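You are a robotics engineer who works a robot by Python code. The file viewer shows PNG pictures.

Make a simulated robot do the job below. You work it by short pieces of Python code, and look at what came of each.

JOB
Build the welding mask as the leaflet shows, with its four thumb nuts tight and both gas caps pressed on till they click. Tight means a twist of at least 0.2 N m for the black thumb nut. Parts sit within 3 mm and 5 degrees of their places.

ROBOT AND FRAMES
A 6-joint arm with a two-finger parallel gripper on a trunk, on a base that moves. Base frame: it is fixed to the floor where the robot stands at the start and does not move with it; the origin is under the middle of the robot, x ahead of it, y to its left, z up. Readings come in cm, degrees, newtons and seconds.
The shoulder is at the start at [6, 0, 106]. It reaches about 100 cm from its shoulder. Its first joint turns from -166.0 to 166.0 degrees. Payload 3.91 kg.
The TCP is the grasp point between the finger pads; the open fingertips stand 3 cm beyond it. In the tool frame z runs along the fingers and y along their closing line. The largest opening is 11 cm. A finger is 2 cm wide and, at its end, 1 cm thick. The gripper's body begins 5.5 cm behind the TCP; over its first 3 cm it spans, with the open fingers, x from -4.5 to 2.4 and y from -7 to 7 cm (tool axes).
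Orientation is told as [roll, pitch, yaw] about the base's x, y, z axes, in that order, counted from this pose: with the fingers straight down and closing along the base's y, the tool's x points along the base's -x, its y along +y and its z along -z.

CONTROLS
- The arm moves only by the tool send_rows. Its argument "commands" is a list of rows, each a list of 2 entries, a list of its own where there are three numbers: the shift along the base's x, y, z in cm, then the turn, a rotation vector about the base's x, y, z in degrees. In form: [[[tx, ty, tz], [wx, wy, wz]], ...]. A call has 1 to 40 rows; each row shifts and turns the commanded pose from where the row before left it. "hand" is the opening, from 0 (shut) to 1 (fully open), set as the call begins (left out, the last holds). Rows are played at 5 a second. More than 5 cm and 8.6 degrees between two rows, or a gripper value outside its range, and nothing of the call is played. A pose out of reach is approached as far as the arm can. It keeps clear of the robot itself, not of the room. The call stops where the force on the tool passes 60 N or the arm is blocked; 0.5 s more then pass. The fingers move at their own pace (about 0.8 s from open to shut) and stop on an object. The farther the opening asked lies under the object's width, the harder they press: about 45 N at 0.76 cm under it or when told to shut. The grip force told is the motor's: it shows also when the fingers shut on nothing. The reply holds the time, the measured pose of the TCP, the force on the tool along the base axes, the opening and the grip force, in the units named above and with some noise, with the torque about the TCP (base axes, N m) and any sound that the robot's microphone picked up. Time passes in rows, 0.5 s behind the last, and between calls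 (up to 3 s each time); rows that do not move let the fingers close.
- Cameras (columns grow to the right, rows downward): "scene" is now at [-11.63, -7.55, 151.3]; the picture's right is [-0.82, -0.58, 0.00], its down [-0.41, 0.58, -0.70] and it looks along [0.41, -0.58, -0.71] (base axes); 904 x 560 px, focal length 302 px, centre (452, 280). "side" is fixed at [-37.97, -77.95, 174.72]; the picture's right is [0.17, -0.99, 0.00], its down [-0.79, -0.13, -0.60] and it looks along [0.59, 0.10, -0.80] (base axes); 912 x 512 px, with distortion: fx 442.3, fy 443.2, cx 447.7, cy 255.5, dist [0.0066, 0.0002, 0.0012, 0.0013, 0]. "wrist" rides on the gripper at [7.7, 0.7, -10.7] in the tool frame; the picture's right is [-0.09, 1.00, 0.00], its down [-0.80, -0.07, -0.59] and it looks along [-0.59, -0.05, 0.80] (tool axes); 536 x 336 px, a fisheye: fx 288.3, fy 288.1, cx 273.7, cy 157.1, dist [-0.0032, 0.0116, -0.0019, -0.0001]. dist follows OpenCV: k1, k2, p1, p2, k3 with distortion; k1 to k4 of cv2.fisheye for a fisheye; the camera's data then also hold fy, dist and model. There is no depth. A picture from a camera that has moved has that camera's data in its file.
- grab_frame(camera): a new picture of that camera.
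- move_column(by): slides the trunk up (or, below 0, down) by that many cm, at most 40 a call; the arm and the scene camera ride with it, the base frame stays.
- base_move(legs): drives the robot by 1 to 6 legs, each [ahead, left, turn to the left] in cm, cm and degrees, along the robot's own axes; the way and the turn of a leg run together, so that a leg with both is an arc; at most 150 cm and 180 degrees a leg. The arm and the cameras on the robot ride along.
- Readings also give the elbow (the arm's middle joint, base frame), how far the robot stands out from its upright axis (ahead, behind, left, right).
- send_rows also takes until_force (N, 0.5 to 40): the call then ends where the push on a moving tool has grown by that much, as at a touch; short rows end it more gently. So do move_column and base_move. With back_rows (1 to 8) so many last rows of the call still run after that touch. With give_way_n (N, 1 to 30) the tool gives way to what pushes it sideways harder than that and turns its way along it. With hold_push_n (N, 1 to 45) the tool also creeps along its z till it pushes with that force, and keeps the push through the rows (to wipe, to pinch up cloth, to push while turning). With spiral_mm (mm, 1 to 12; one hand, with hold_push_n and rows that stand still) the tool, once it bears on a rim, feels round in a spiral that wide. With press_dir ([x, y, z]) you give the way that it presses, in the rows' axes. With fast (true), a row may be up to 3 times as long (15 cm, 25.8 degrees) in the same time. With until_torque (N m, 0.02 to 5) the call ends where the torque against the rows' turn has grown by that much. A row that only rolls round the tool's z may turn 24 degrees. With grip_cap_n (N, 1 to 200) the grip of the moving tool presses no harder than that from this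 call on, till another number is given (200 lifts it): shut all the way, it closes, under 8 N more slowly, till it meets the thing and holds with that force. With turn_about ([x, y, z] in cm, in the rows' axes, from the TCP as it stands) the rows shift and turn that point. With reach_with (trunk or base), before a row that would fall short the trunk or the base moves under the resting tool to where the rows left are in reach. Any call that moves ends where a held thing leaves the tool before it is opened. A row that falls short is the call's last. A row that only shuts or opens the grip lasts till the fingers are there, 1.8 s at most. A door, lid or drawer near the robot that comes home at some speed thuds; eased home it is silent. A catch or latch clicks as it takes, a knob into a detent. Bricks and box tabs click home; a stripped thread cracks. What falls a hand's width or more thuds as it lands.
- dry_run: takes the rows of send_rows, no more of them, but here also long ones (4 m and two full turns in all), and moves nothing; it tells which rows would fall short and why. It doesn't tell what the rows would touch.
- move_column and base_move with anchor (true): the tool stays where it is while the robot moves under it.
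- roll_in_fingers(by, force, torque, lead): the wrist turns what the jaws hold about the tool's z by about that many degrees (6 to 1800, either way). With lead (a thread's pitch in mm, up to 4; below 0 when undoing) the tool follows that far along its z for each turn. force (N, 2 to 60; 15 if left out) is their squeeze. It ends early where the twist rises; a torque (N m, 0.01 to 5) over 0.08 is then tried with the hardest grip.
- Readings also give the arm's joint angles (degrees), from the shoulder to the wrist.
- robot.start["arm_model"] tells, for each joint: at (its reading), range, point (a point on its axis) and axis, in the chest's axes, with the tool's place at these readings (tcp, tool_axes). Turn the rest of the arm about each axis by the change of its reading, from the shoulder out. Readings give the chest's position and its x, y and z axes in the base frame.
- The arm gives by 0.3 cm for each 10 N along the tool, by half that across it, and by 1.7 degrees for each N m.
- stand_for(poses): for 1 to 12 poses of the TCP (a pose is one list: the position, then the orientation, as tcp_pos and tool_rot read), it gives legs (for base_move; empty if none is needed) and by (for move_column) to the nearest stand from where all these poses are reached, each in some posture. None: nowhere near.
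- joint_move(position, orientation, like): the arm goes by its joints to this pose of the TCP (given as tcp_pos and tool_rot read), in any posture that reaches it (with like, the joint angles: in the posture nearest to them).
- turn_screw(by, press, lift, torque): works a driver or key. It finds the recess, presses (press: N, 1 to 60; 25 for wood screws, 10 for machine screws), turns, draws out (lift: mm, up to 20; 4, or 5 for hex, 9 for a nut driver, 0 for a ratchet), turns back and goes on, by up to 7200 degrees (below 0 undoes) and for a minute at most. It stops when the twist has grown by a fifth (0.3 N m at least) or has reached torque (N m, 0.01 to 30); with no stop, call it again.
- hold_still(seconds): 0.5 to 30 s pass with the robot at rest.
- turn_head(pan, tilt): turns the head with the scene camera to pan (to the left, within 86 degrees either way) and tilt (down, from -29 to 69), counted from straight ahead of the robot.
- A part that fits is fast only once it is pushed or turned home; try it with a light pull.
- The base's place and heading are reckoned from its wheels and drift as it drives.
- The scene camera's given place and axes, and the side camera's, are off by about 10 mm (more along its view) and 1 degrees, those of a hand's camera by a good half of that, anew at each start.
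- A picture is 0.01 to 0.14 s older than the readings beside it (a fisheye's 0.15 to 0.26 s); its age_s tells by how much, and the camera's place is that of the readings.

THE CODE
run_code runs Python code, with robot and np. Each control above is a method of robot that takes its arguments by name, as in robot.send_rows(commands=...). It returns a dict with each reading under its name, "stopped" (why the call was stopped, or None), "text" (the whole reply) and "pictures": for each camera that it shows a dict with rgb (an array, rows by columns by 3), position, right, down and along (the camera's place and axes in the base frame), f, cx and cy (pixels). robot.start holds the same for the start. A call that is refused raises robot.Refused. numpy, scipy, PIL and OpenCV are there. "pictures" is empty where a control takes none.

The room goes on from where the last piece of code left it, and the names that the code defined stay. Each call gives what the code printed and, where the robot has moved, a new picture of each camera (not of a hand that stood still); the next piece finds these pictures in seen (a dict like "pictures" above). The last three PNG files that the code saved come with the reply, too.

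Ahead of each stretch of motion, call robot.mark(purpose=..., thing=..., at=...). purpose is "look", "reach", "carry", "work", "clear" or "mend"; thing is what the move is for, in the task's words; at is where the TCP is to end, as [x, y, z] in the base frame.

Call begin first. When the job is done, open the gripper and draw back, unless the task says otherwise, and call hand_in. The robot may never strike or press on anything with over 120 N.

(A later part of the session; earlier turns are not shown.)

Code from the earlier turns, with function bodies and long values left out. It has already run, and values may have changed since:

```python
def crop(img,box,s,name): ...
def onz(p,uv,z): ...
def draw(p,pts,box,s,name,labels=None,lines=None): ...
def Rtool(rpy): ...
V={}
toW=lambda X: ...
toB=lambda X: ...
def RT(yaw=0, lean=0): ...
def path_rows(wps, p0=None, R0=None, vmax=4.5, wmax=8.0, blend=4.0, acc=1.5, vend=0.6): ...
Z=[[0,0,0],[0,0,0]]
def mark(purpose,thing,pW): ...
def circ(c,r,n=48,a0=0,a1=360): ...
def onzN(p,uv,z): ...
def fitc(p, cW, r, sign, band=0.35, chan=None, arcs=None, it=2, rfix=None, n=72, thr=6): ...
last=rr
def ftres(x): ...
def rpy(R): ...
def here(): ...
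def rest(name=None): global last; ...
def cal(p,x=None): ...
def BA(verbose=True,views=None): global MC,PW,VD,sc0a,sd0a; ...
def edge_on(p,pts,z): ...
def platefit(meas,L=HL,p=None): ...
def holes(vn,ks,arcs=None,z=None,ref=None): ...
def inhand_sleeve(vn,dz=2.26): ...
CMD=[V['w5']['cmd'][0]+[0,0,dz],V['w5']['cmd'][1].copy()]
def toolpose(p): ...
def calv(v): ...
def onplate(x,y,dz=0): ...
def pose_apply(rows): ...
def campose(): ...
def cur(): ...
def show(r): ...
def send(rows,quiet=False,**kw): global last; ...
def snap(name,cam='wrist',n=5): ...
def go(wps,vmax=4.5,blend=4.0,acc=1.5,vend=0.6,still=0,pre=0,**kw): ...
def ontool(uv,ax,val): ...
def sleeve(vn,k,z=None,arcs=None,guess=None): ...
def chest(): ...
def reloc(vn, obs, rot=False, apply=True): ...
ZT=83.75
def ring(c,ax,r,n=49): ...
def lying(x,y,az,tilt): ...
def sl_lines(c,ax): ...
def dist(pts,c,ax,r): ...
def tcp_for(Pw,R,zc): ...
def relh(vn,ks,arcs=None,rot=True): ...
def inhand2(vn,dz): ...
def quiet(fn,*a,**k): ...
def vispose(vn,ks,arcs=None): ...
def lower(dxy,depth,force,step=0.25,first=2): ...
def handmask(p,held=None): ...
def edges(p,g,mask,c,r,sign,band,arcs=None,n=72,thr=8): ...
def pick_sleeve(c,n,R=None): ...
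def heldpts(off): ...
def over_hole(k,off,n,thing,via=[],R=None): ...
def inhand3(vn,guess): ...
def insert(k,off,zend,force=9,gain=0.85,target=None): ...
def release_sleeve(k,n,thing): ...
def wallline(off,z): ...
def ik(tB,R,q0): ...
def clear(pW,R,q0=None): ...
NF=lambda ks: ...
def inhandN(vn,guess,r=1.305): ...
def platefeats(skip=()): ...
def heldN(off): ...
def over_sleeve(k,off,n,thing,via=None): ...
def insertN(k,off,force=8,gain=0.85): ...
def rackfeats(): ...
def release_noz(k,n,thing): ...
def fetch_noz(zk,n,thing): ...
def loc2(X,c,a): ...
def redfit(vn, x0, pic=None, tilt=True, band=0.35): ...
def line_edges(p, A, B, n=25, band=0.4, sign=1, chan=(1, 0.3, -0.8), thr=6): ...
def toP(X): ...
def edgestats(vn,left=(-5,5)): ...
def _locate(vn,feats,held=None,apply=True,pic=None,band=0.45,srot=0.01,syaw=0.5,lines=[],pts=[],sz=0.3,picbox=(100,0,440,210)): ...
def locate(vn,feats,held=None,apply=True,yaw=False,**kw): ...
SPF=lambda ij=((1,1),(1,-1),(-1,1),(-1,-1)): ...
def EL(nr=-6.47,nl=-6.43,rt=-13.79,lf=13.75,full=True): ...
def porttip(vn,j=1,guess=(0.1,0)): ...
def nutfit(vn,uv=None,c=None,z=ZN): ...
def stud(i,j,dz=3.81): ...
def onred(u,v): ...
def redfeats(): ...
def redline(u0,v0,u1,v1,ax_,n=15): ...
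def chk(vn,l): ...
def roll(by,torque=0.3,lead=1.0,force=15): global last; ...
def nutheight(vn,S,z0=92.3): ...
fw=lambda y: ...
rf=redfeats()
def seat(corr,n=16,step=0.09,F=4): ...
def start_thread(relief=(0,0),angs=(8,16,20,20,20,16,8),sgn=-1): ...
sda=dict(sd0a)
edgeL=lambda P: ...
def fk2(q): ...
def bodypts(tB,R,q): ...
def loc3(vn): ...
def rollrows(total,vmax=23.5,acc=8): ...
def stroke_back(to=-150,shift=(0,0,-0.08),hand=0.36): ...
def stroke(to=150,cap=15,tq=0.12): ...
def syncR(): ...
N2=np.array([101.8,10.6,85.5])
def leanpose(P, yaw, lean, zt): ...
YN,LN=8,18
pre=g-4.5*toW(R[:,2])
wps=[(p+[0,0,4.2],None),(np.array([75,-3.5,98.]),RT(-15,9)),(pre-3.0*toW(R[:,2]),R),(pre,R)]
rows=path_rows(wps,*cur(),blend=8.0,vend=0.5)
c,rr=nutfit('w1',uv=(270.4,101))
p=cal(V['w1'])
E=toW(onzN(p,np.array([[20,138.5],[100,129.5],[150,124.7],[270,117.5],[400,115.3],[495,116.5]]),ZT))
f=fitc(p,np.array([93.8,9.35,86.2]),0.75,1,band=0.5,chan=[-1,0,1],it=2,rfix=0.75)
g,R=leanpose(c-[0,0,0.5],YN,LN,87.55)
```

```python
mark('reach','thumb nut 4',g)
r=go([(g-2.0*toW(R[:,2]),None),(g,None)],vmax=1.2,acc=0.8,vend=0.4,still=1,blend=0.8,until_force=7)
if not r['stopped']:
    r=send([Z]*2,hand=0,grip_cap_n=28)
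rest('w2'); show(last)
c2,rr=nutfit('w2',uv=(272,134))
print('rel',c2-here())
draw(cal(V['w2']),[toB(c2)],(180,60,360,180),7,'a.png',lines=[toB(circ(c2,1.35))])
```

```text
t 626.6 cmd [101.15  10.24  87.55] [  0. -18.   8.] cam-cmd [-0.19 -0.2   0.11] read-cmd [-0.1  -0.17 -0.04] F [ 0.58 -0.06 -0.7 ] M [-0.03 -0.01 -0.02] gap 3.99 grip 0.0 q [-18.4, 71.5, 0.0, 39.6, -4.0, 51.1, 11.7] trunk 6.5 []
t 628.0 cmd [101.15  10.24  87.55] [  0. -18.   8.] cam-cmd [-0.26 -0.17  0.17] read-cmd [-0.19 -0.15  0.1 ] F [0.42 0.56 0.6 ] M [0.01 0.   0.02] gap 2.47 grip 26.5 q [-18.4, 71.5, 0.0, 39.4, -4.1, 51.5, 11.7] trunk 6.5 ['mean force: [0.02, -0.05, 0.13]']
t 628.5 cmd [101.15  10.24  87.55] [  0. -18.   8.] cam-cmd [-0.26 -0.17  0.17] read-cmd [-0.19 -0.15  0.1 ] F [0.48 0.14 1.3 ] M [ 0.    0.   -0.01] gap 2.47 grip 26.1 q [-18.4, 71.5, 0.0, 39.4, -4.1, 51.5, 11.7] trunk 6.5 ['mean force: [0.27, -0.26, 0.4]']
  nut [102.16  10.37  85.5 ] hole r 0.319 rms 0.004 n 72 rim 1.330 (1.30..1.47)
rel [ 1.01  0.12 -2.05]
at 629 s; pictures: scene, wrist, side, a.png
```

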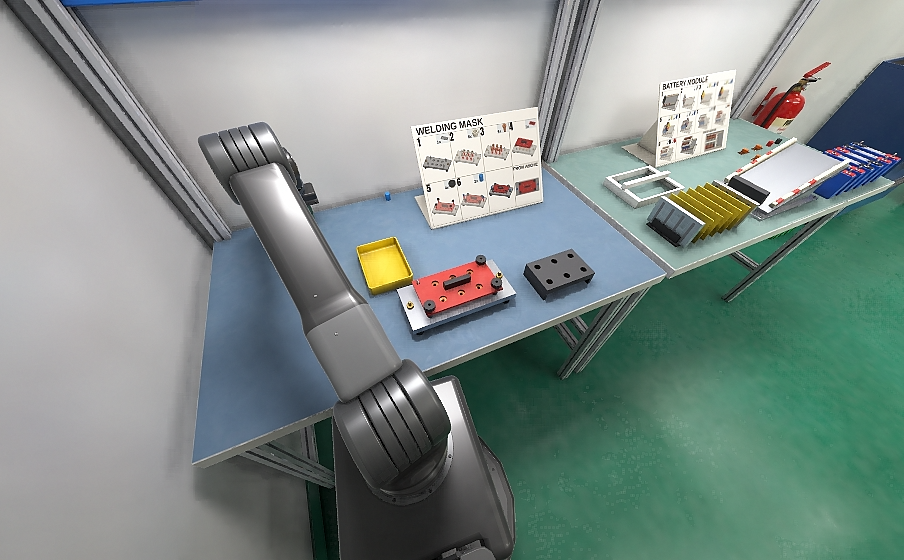

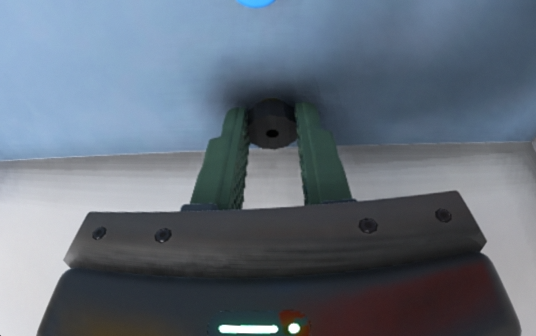

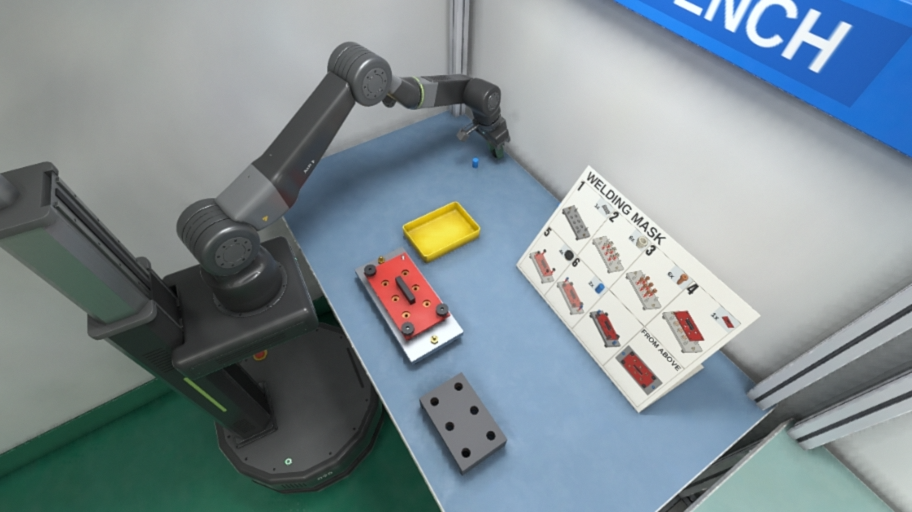

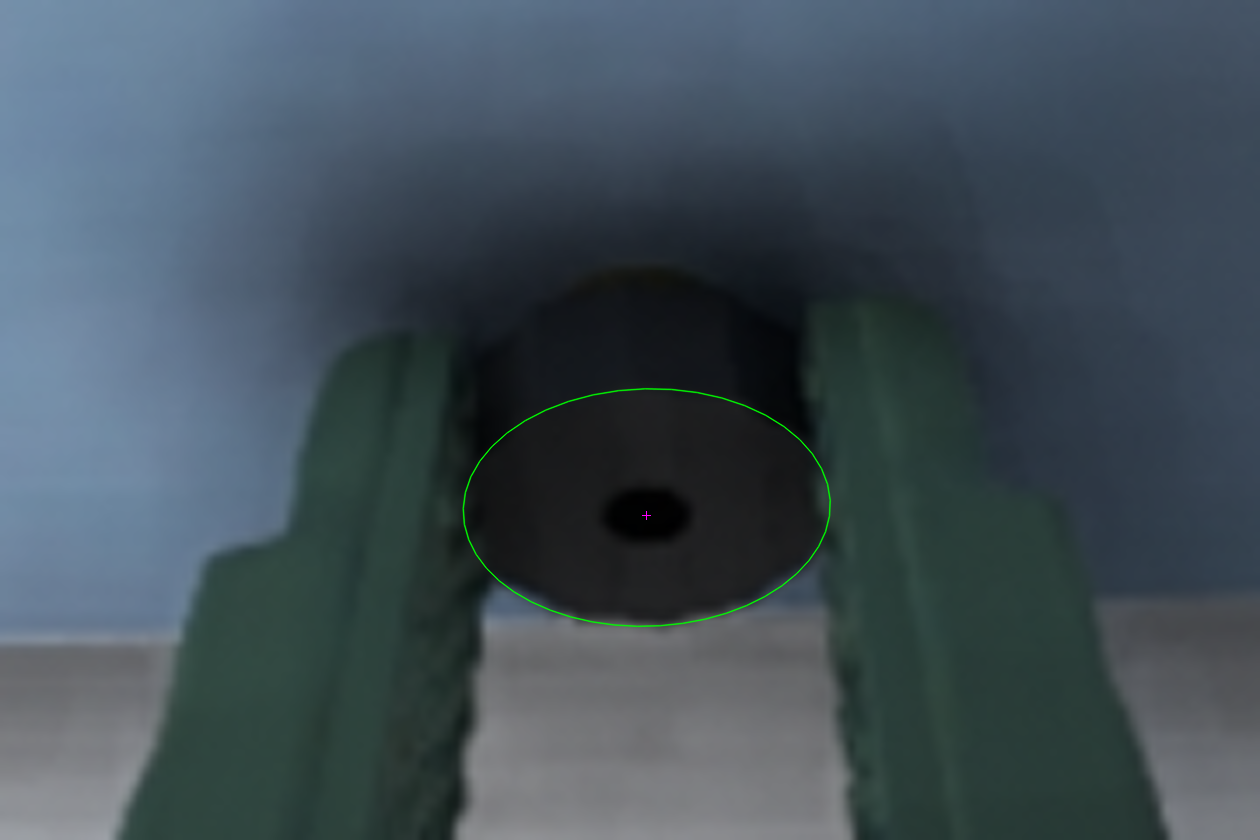

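```python
off=c2-here(); S=stud(1,1); p=here()
h=np.r_[(S-off)[:2],95.95]; print(h,clear(h,R)[:2])
mark('carry','thumb nut 4',np.r_[h[:2],94.5])
wps=[(np.r_[p[:2]+[-1.6,-0.3],94.0],None),(np.r_[h[:2]+[1.0,0.6],98.0],None),(h,None)]
rows=path_rows(wps,*cur(),blend=4.0,vend=0.4,acc=1.2)
print(np.round(toW(cur()[0]+np.cumsum([r[0] for r in rows],0)),1)); d=robot.dry_run(commands=rows); print(d['text'])
if 'every row' in d['text']:
    r=send(rows+[Z,Z]); rest('w3'); print(last['tool_rot'],rpy(campose()[1]))
    draw(cal(V['w3']),[toB(S),toB(stud(1,-1,4.43)),toB(stud(-1,1,4.43))],(0,0,400,210),4,'a.png',lines=[toB(circ(f[0],f[1])) for f in redfeats()])
```

```text
[ 58.3  -17.29  95.95] (array([ 10.25,  22.24,   0.  , 119.12,  15.22,  22.24, -32.08]), np.float64(0.0))
[[100.9  10.2  88.7]
 [100.3  10.1  91. ]
 [ 98.4   9.1  93.8]
 [ 94.7   6.7  94.5]
 [ 91.    4.3  94.9]
 [ 87.2   1.8  95.2]
 [ 83.5  -0.7  95.6]
 [ 79.8  -3.1  96. ]
 [ 76.   -5.6  96.3]
 [ 72.3  -8.1  96.7]
 [ 68.6 -10.6  97.1]
 [ 64.8 -13.   97.4]
 [ 61.5 -15.2  97.8]
 [ 59.2 -16.7  97.6]
 [ 58.5 -17.2  96.3]
 [ 58.3 -17.3  96. ]]
every row is in reach
t 632.8 cmd [ 58.3  -17.29  95.95] [  0. -18.   8.] cam-cmd [-0.17  0.03  0.08] read-cmd [-0.16  0.02 -0.05] F [ 0.6 -0.2 -0.1] M [0.01 0.03 0.01] gap 2.47 grip 26.3 q [10.4, 22.0, 0.0, 119.3, 15.2, 22.3, -32.5] trunk 6.5 ['mean force: [-0.03, 0.05, -0.13]']
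[-0.2, -18.1, -45.3] [ -0.07 -18.05   8.19]
at 633 s; pictures: scene, wrist, side, a.png
```

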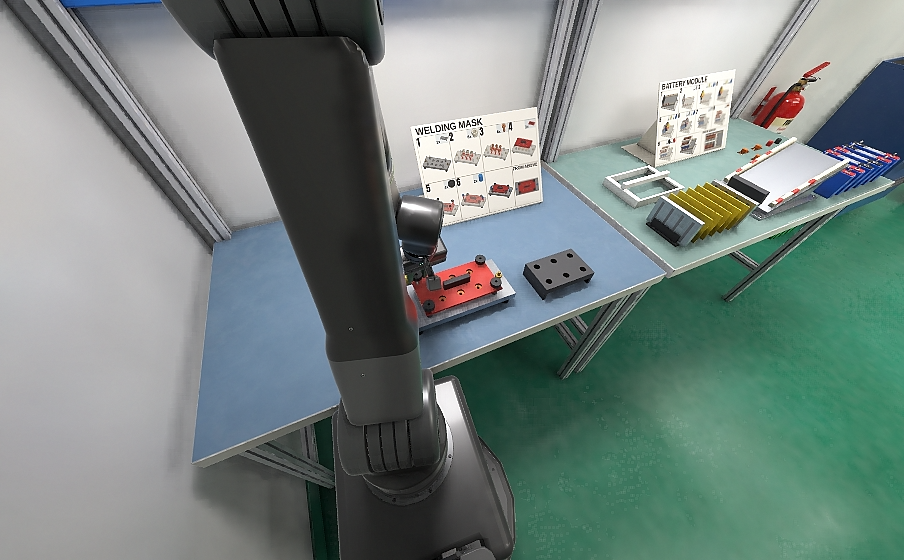

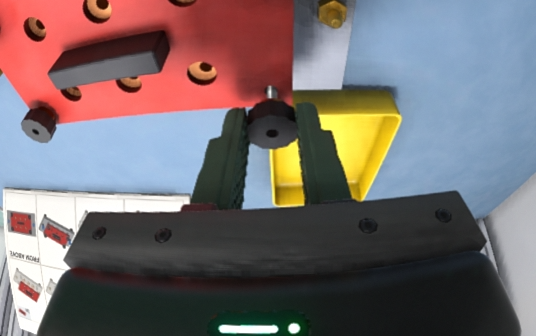

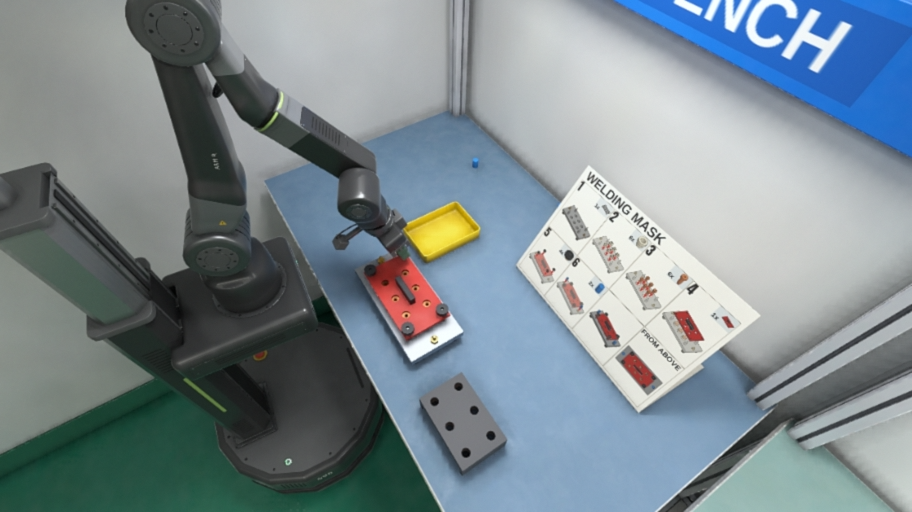

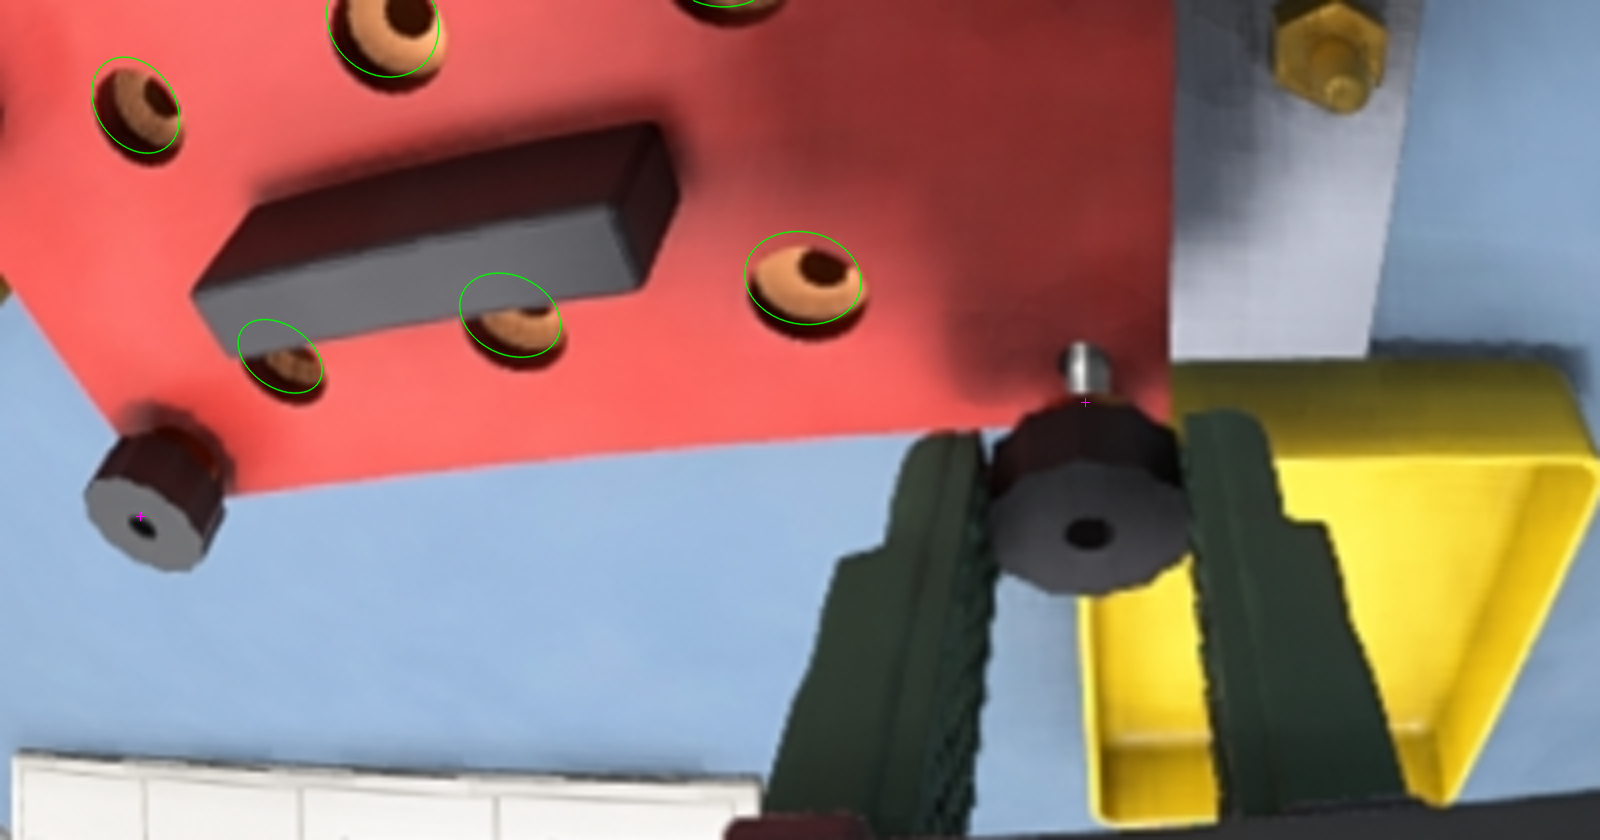

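```python
V['w3']['cmd']=(V['w3']['cmd'][0]+toB(np.array([-0.24,-0.05,0])),V['w3']['cmd'][1])
fe=[rf[i] for i in (0,1,2,5)]
LE=[redline(5.45,-6,5.45,5.5,0,20),redline(-1,10.0,4,10.0,1,12),((0,13.755,0),(6,13.755,0),1,(1,0,-1),0.3,12),((6.45,11.8,0),(6.45,13.4,0),0,(0,0,1),0.3,8),redline(-3,-10.05,1,-10.05,1,8)]
x=locate('w3',fe,lines=LE,pic='a.png',picbox=(0,0,400,210),apply=True,srot=0.1)
c3,rr=nutfit('w3',c=here()+off)
print(here(),'nut',c3,'off',c3-here(),'stud',S,'corr',S-c3)
print(nutheight('w3',stud(1,-1),92.0))
draw(cal(V['w3']),[toB(S),toB(stud(1,1,2.65)),toB(c3-[0,0,1.75])],(230,60,320,160),12,'b.png',lines=[toB(circ(stud(1,1,2.65),0.3)),toB(circ(S,0.3)),toB(circ(c3-[0,0,1.75],0.7))])
```

```text
locate [ 0.01 -0.01 -0.15] [-0.06  0.12  0.29] n [72, 47, 15, 72, 20, 0, 0, 8, 3] med 0.008
  nut [ 59.06 -17.23  93.75] hole r 0.311 rms 0.005 n 72 rim 1.322 (1.29..1.37)
[ 58.07 -17.35  95.8 ] nut [ 59.06 -17.23  93.75] off [ 1.    0.12 -2.05] stud [ 59.31 -17.16  91.42] corr [ 0.24  0.07 -2.34]
(np.float64(92.04000000000053), array([ 35.18, 131.41]), array([0.14, 0.01]), np.float64(0.29448798306943325))
at 633 s; pictures: a.png, b.png
```

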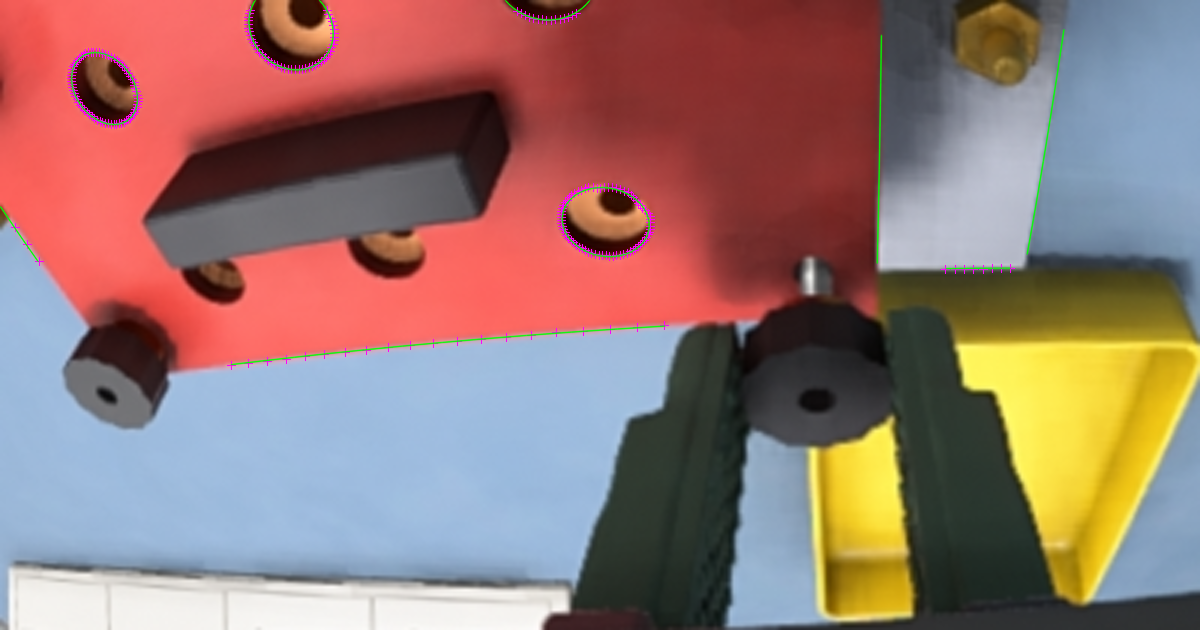

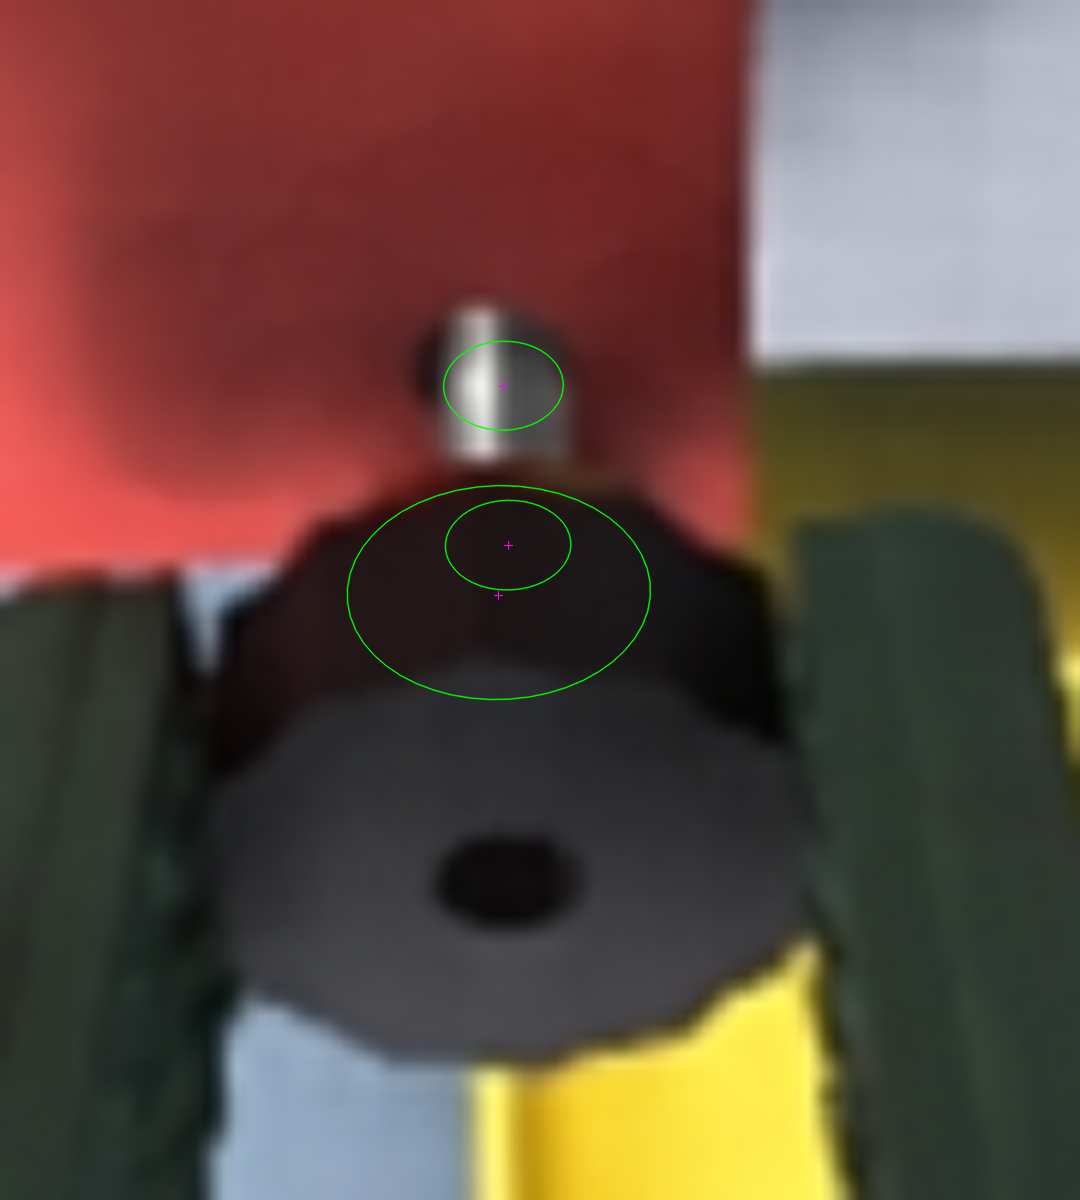

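```python
rows=[[toB(np.array([0.22,0.06,-0.12])).tolist(),[0,0,0]],[[0,0,-0.15],[0,0,0]]]+[[[0,0,-0.09],[0,0,0]]]*16
r=send(rows,until_force=4)
rest('w4'); show(last)
loc3('w4')
draw(cal(V['w4']),[toB(S),toB(stud(1,1,2.65))],(230,60,320,160),12,'b.png',lines=[toB(circ(stud(1,1,2.65),0.3))])
```

```text
t 635.6 cmd [ 58.29 -17.29  95.26] [  0. -18.   8.] cam-cmd [ 0.13 -0.03  0.27] read-cmd [ 0.1  -0.05  0.06] F [ 0.   0.  -0.9] M [ 0.01  0.02 -0.03] gap 2.47 grip 26.3 q [10.4, 23.1, 0.0, 119.1, 15.8, 21.3, -33.2] trunk 6.5 ["stopped in row 9: the force on the tool changed by as much as was asked; the commanded pose now lies on the row's line, as far along as the tool got"]
t 636.1 cmd [ 58.29 -17.29  95.26] [  0. -18.   8.] cam-cmd [ 0.13 -0.03  0.27] read-cmd [ 0.1  -0.05  0.06] F [-0.06 -0.58  0.  ] M [-0.01 -0.   -0.01] gap 2.47 grip 25.9 q [10.4, 23.1, 0.0, 119.1, 15.8, 21.3, -33.2] trunk 6.5 ['mean force: [-0.08, 0.02, 0.32]']
  locate [-0.02 -0.07 -0.01] [-0.    0.    0.38] n [72, 49, 17, 72, 20, 0, 0, 8, 2] med 0.007
  nut [ 59.27 -17.23  93.2 ] hole r 0.314 rms 0.004 n 72 rim 1.324 (1.29..1.37)
[ 58.26 -17.36  95.25] nut [ 59.27 -17.23  93.2 ] off [ 1.    0.12 -2.05] stud [ 59.31 -17.16  91.42] corr [ 0.04  0.07 -1.79]
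at 636 s; pictures: scene, wrist, side, b.png
```

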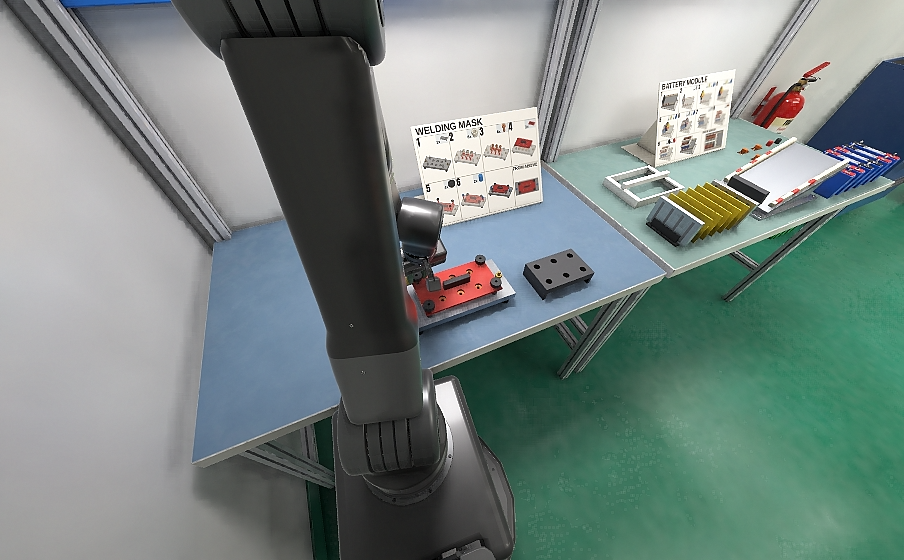

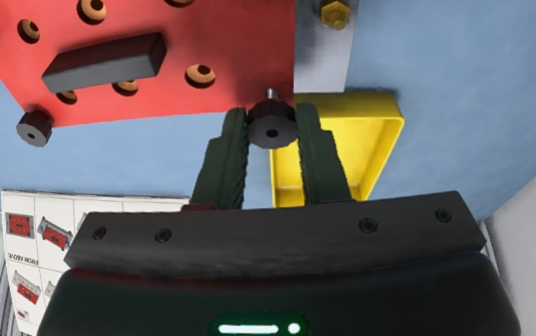

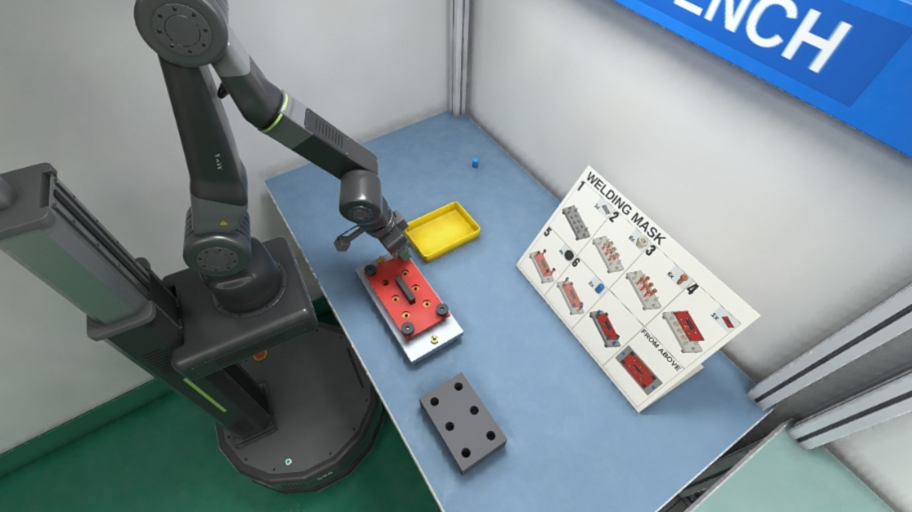

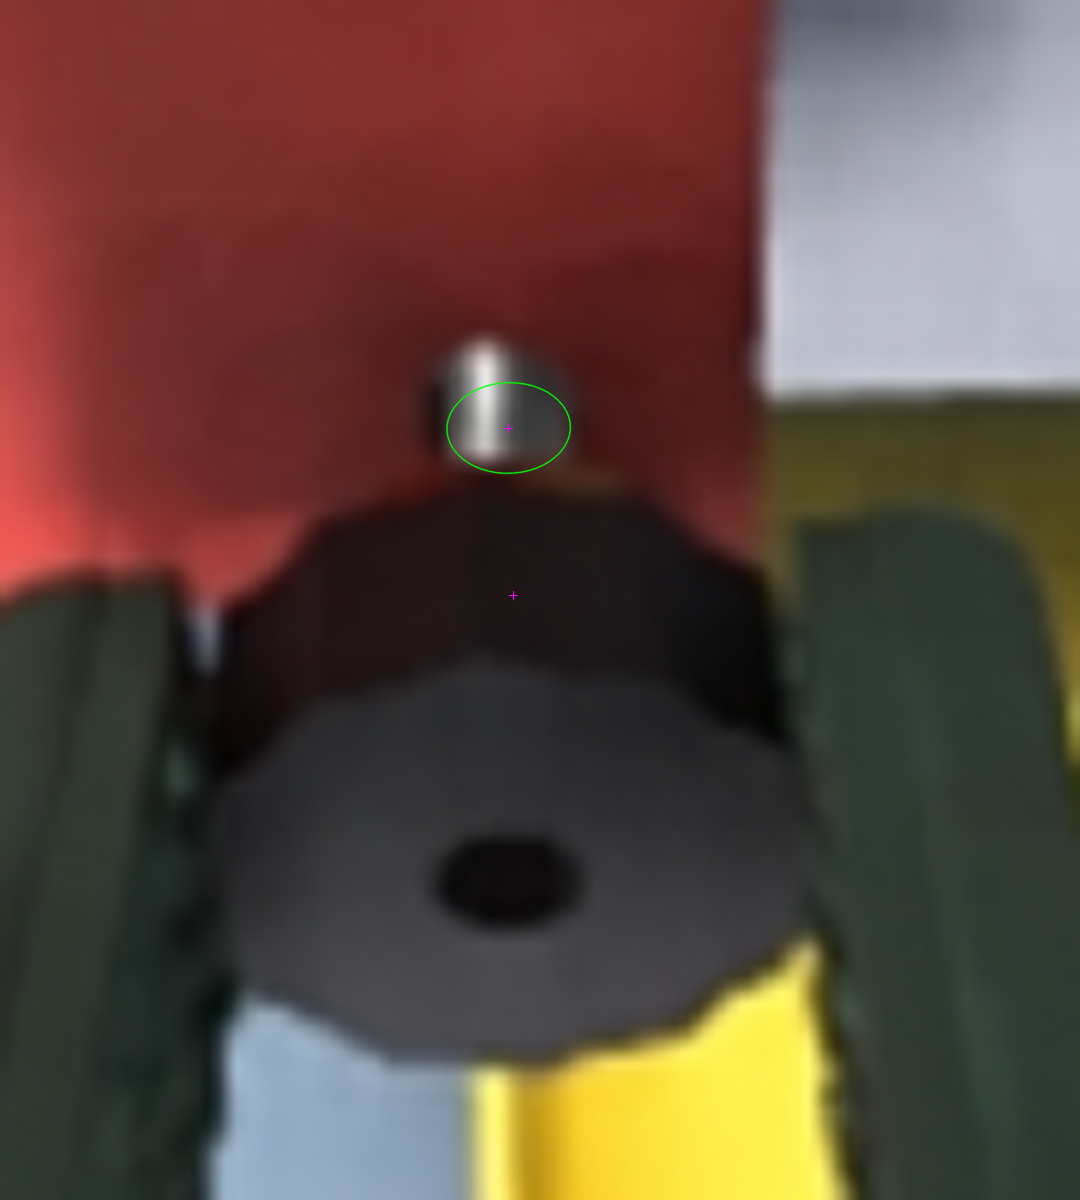

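```python
r=seat(np.array([0.0,0.08]),n=14,step=0.08,F=5)
rest('w5'); show(last)
loc3('w5')
crop(V['w5']['rgb'],(230,60,320,160),10,'b.png')
```

```text
t 637.4 cmd [ 58.26 -17.28  95.18] [  0. -18.   8.] cam-cmd [0.03 0.15 0.22] read-cmd [0.08 0.05 0.13] F [-2.71 -1.48 -0.9 ] M [-0.1   0.09 -0.04] gap 2.47 grip 26.5 q [10.0, 23.1, 0.0, 119.3, 15.2, 21.2, -32.2] trunk 6.5 ["stopped in row 4: the force on the tool changed by as much as was asked; the commanded pose now lies on the row's line, as far along as the tool got"]
t 637.9 cmd [ 58.26 -17.28  95.18] [  0. -18.   8.] cam-cmd [0.02 0.16 0.23] read-cmd [0.08 0.05 0.13] F [-1.87 -1.36 -0.9 ] M [-0.08  0.06  0.  ] gap 2.47 grip 25.9 q [10.0, 23.1, 0.0, 119.3, 15.2, 21.2, -32.2] trunk 6.5 ['mean force: [-3.08, 0.26, -0.81]']
  locate [-0.05  0.02  0.05] [-0.   0.   0.4] n [72, 51, 20, 71, 20, 0, 0, 8, 2] med 0.009
  nut [ 59.21 -17.13  93.18] hole r 0.311 rms 0.006 n 72 rim 1.326 (1.29..1.37)
[ 58.21 -17.25  95.23] nut [ 59.21 -17.13  93.18] off [ 1.01  0.12 -2.05] stud [ 59.31 -17.16  91.42] corr [ 0.09 -0.03 -1.76]
at 638 s; pictures: scene, wrist, side, b.png
```

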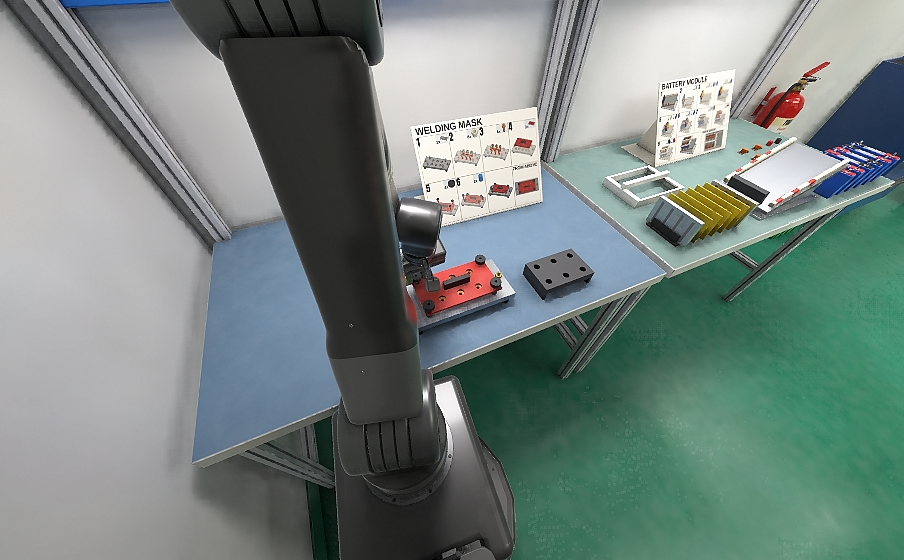

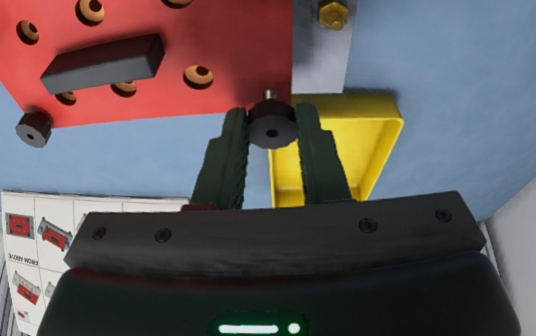

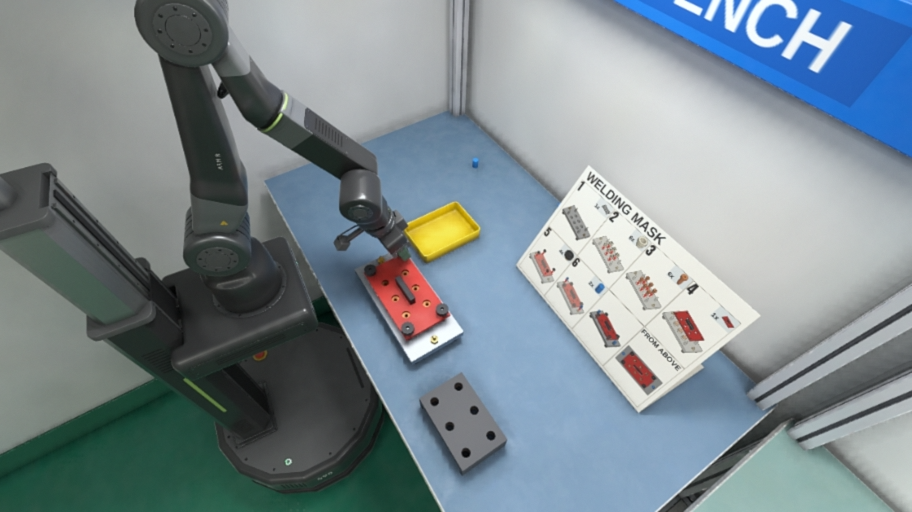

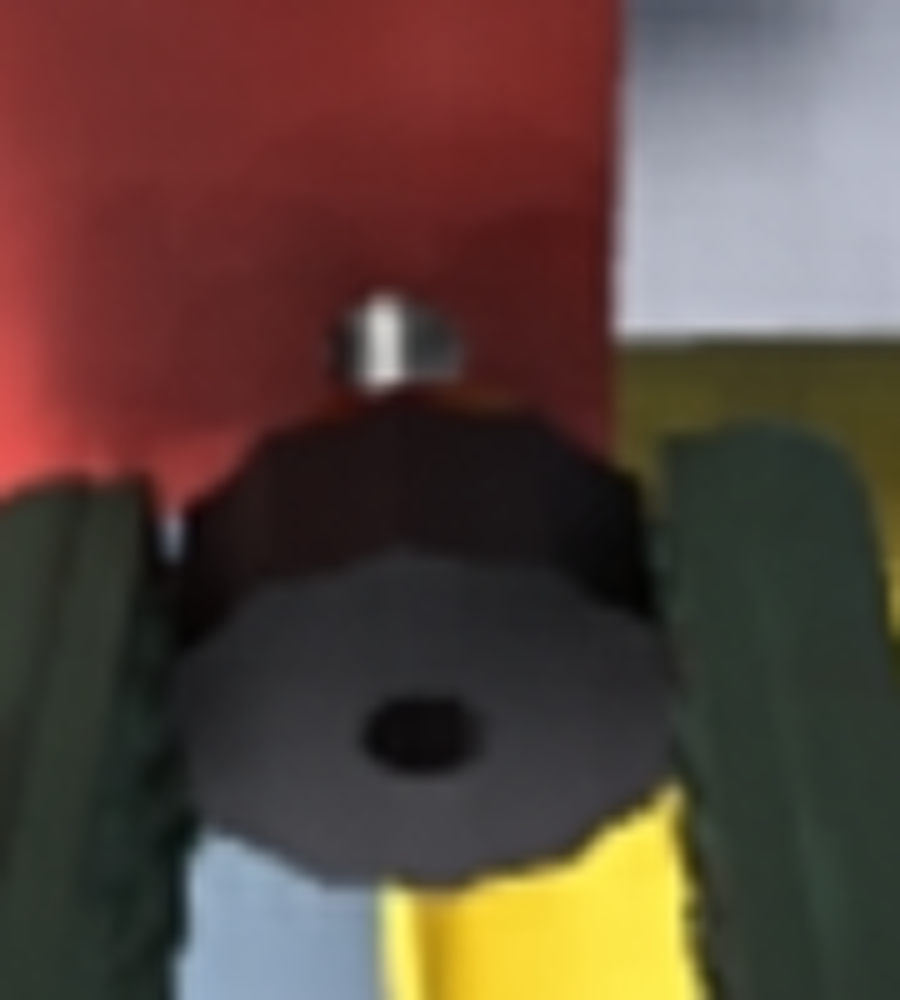

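```python
r=seat(np.array([-0.03,-0.035]),n=13,step=0.08,F=6)
rest('w6'); show(last)
loc3('w6')
crop(V['w6']['rgb'],(230,60,320,160),10,'b.png')
```

```text
t 640.4 cmd [ 58.18 -17.29  94.61] [  0. -18.   8.] cam-cmd [0.22 0.05 0.17] read-cmd [0.08 0.12 0.09] F [-1.32  0.23  1.2 ] M [-0.01  0.1  -0.02] gap 2.47 grip 25.9 q [10.4, 24.2, 0.0, 119.3, 16.6, 20.2, -34.0] trunk 6.5 ["stopped in row 10: the force on the tool changed by as much as was asked; the commanded pose now lies on the row's line, as far along as the tool got"]
t 640.9 cmd [ 58.18 -17.29  94.61] [  0. -18.   8.] cam-cmd [0.22 0.05 0.17] read-cmd [0.08 0.12 0.09] F [-0.59  1.06  0.5 ] M [0.02 0.08 0.01] gap 2.47 grip 26.0 q [10.4, 24.2, 0.0, 119.3, 16.6, 20.2, -34.0] trunk 6.5 ['mean force: [-0.38, 1.42, 1.52]']
  locate [ 0.01 -0.02 -0.02] [-0.   0.   0.4] n [72, 65, 31, 70, 20, 0, 0, 8, 1] med 0.009
  nut [ 59.15 -17.2   92.54] hole r 0.307 rms 0.008 n 72 rim 1.320 (1.26..1.37)
[ 58.18 -17.31  94.59] nut [ 59.15 -17.2   92.54] off [ 0.97  0.12 -2.05] stud [ 59.31 -17.16  91.42] corr [ 0.15  0.03 -1.12]
at 641 s; pictures: scene, wrist, side, b.png
```

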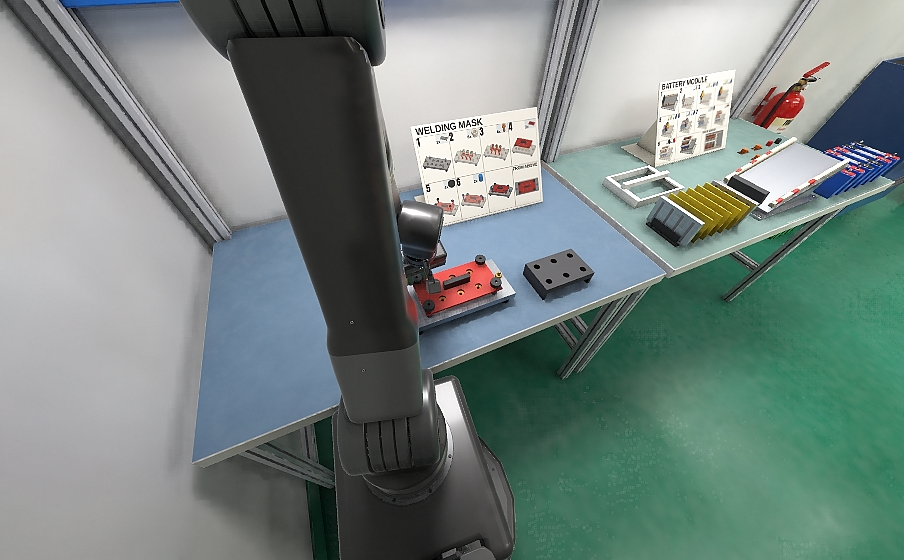

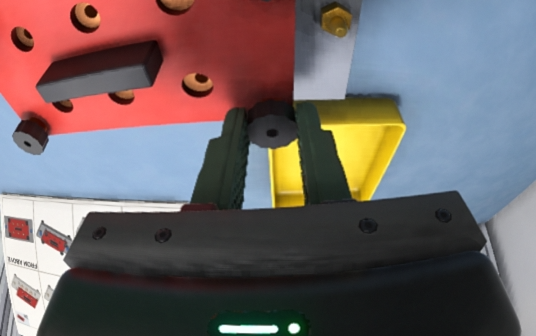

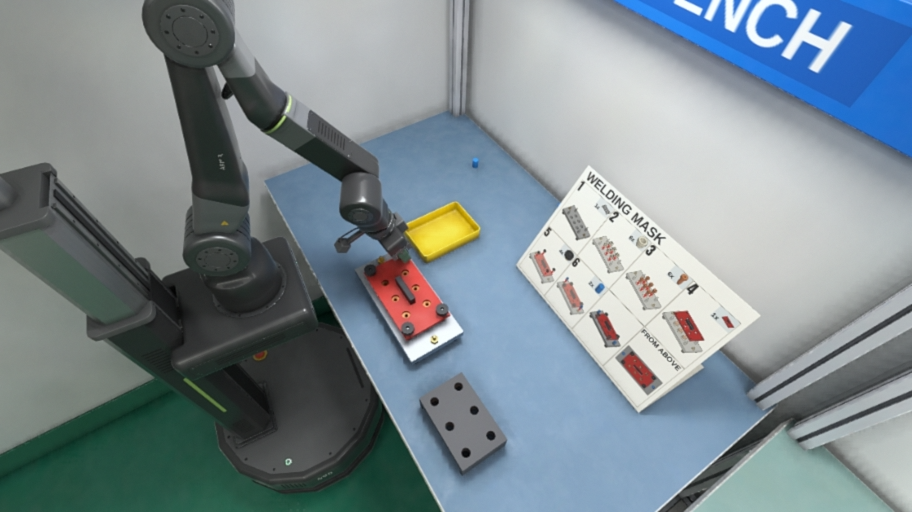

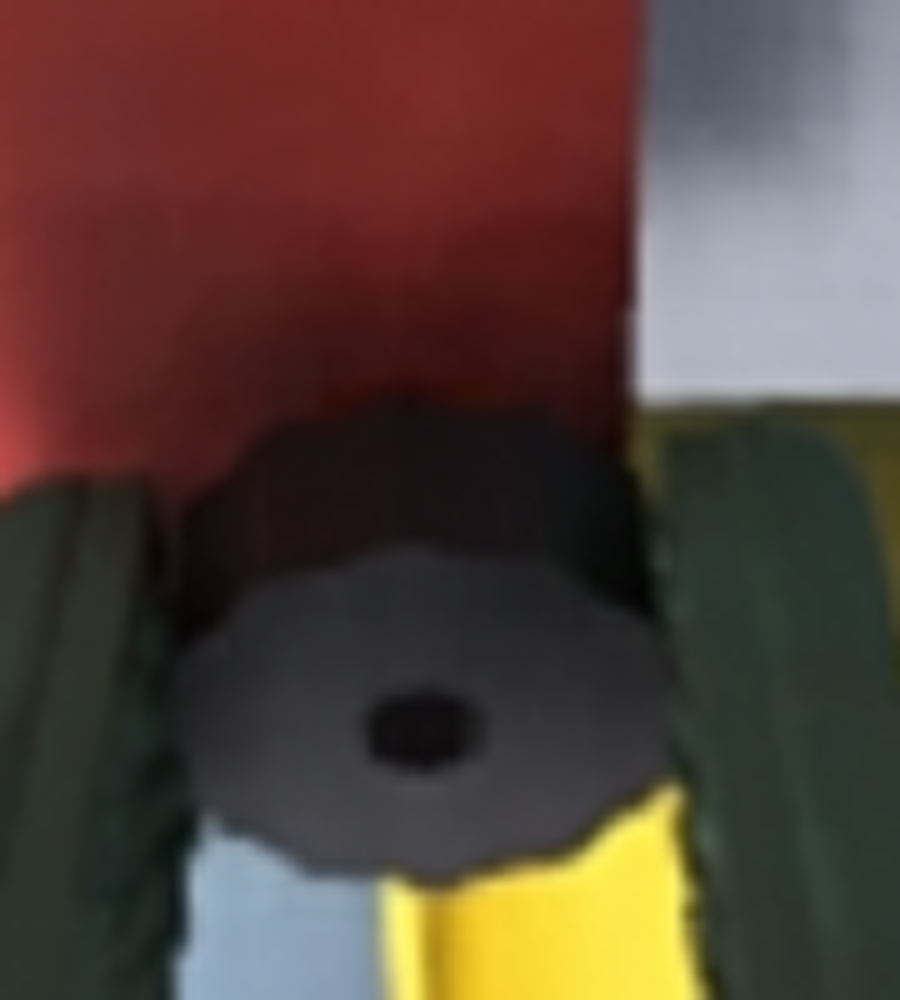

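```python
mark('work','thumb nut 4',np.r_[S[:2],94.1])
tg=np.r_[(S-0.14*fw(20))[:2],94.5]
rows=[Z]+path_rows([(tg,RT(20,0))],*cur(),vmax=4.5,acc=3,vend=3)
print(len(rows))
j7=-20-last['joint angles'][0]-1
p0=cur(); pose_apply(rows); rr_=rollrows(-150-j7); CMD[0],CMD[1]=p0
r=send(rows+rr_,hand=0.36)
rest('w7')
def centring(vn,dz=2.0):
    c4,rr=nutfit(vn,uv=(272,133),z=here()[2]-dz); y=rpy(CMD[1])[2]; e=c4-here()-0.14*fw(y); e[2]=0
    print('fw',(c4-here())@fw(y),'left',(c4-here())@fw(y+90),'shift',e); return e
e=centring('w7')
crop(V['w7']['rgb'],(200,60,350,180),8,'b.png')
```

```text
5
t 644.4 cmd [ 59.18 -17.21  94.5 ] [  0.    0.  138.6] cam-cmd [0.22 0.1  0.  ] read-cmd [ 0.32  0.1  -0.1 ] F [ 0.61  0.67 -0.1 ] M [-0.01 -0.01  0.03] gap 4.01 grip 0.1 q [6.2, 29.3, 0.0, 111.2, 0.0, 39.8, -145.8] trunk 6.5 []
  nut [ 59.09 -17.17  92.5 ] hole r 0.318 rms 0.009 n 18 rim 1.514 (1.40..1.61)
fw 0.09257362584604165 left 0.030587469459245304 shift [ 0.02 -0.05  0.  ]
at 645 s; pictures: scene, wrist, side, b.png
```

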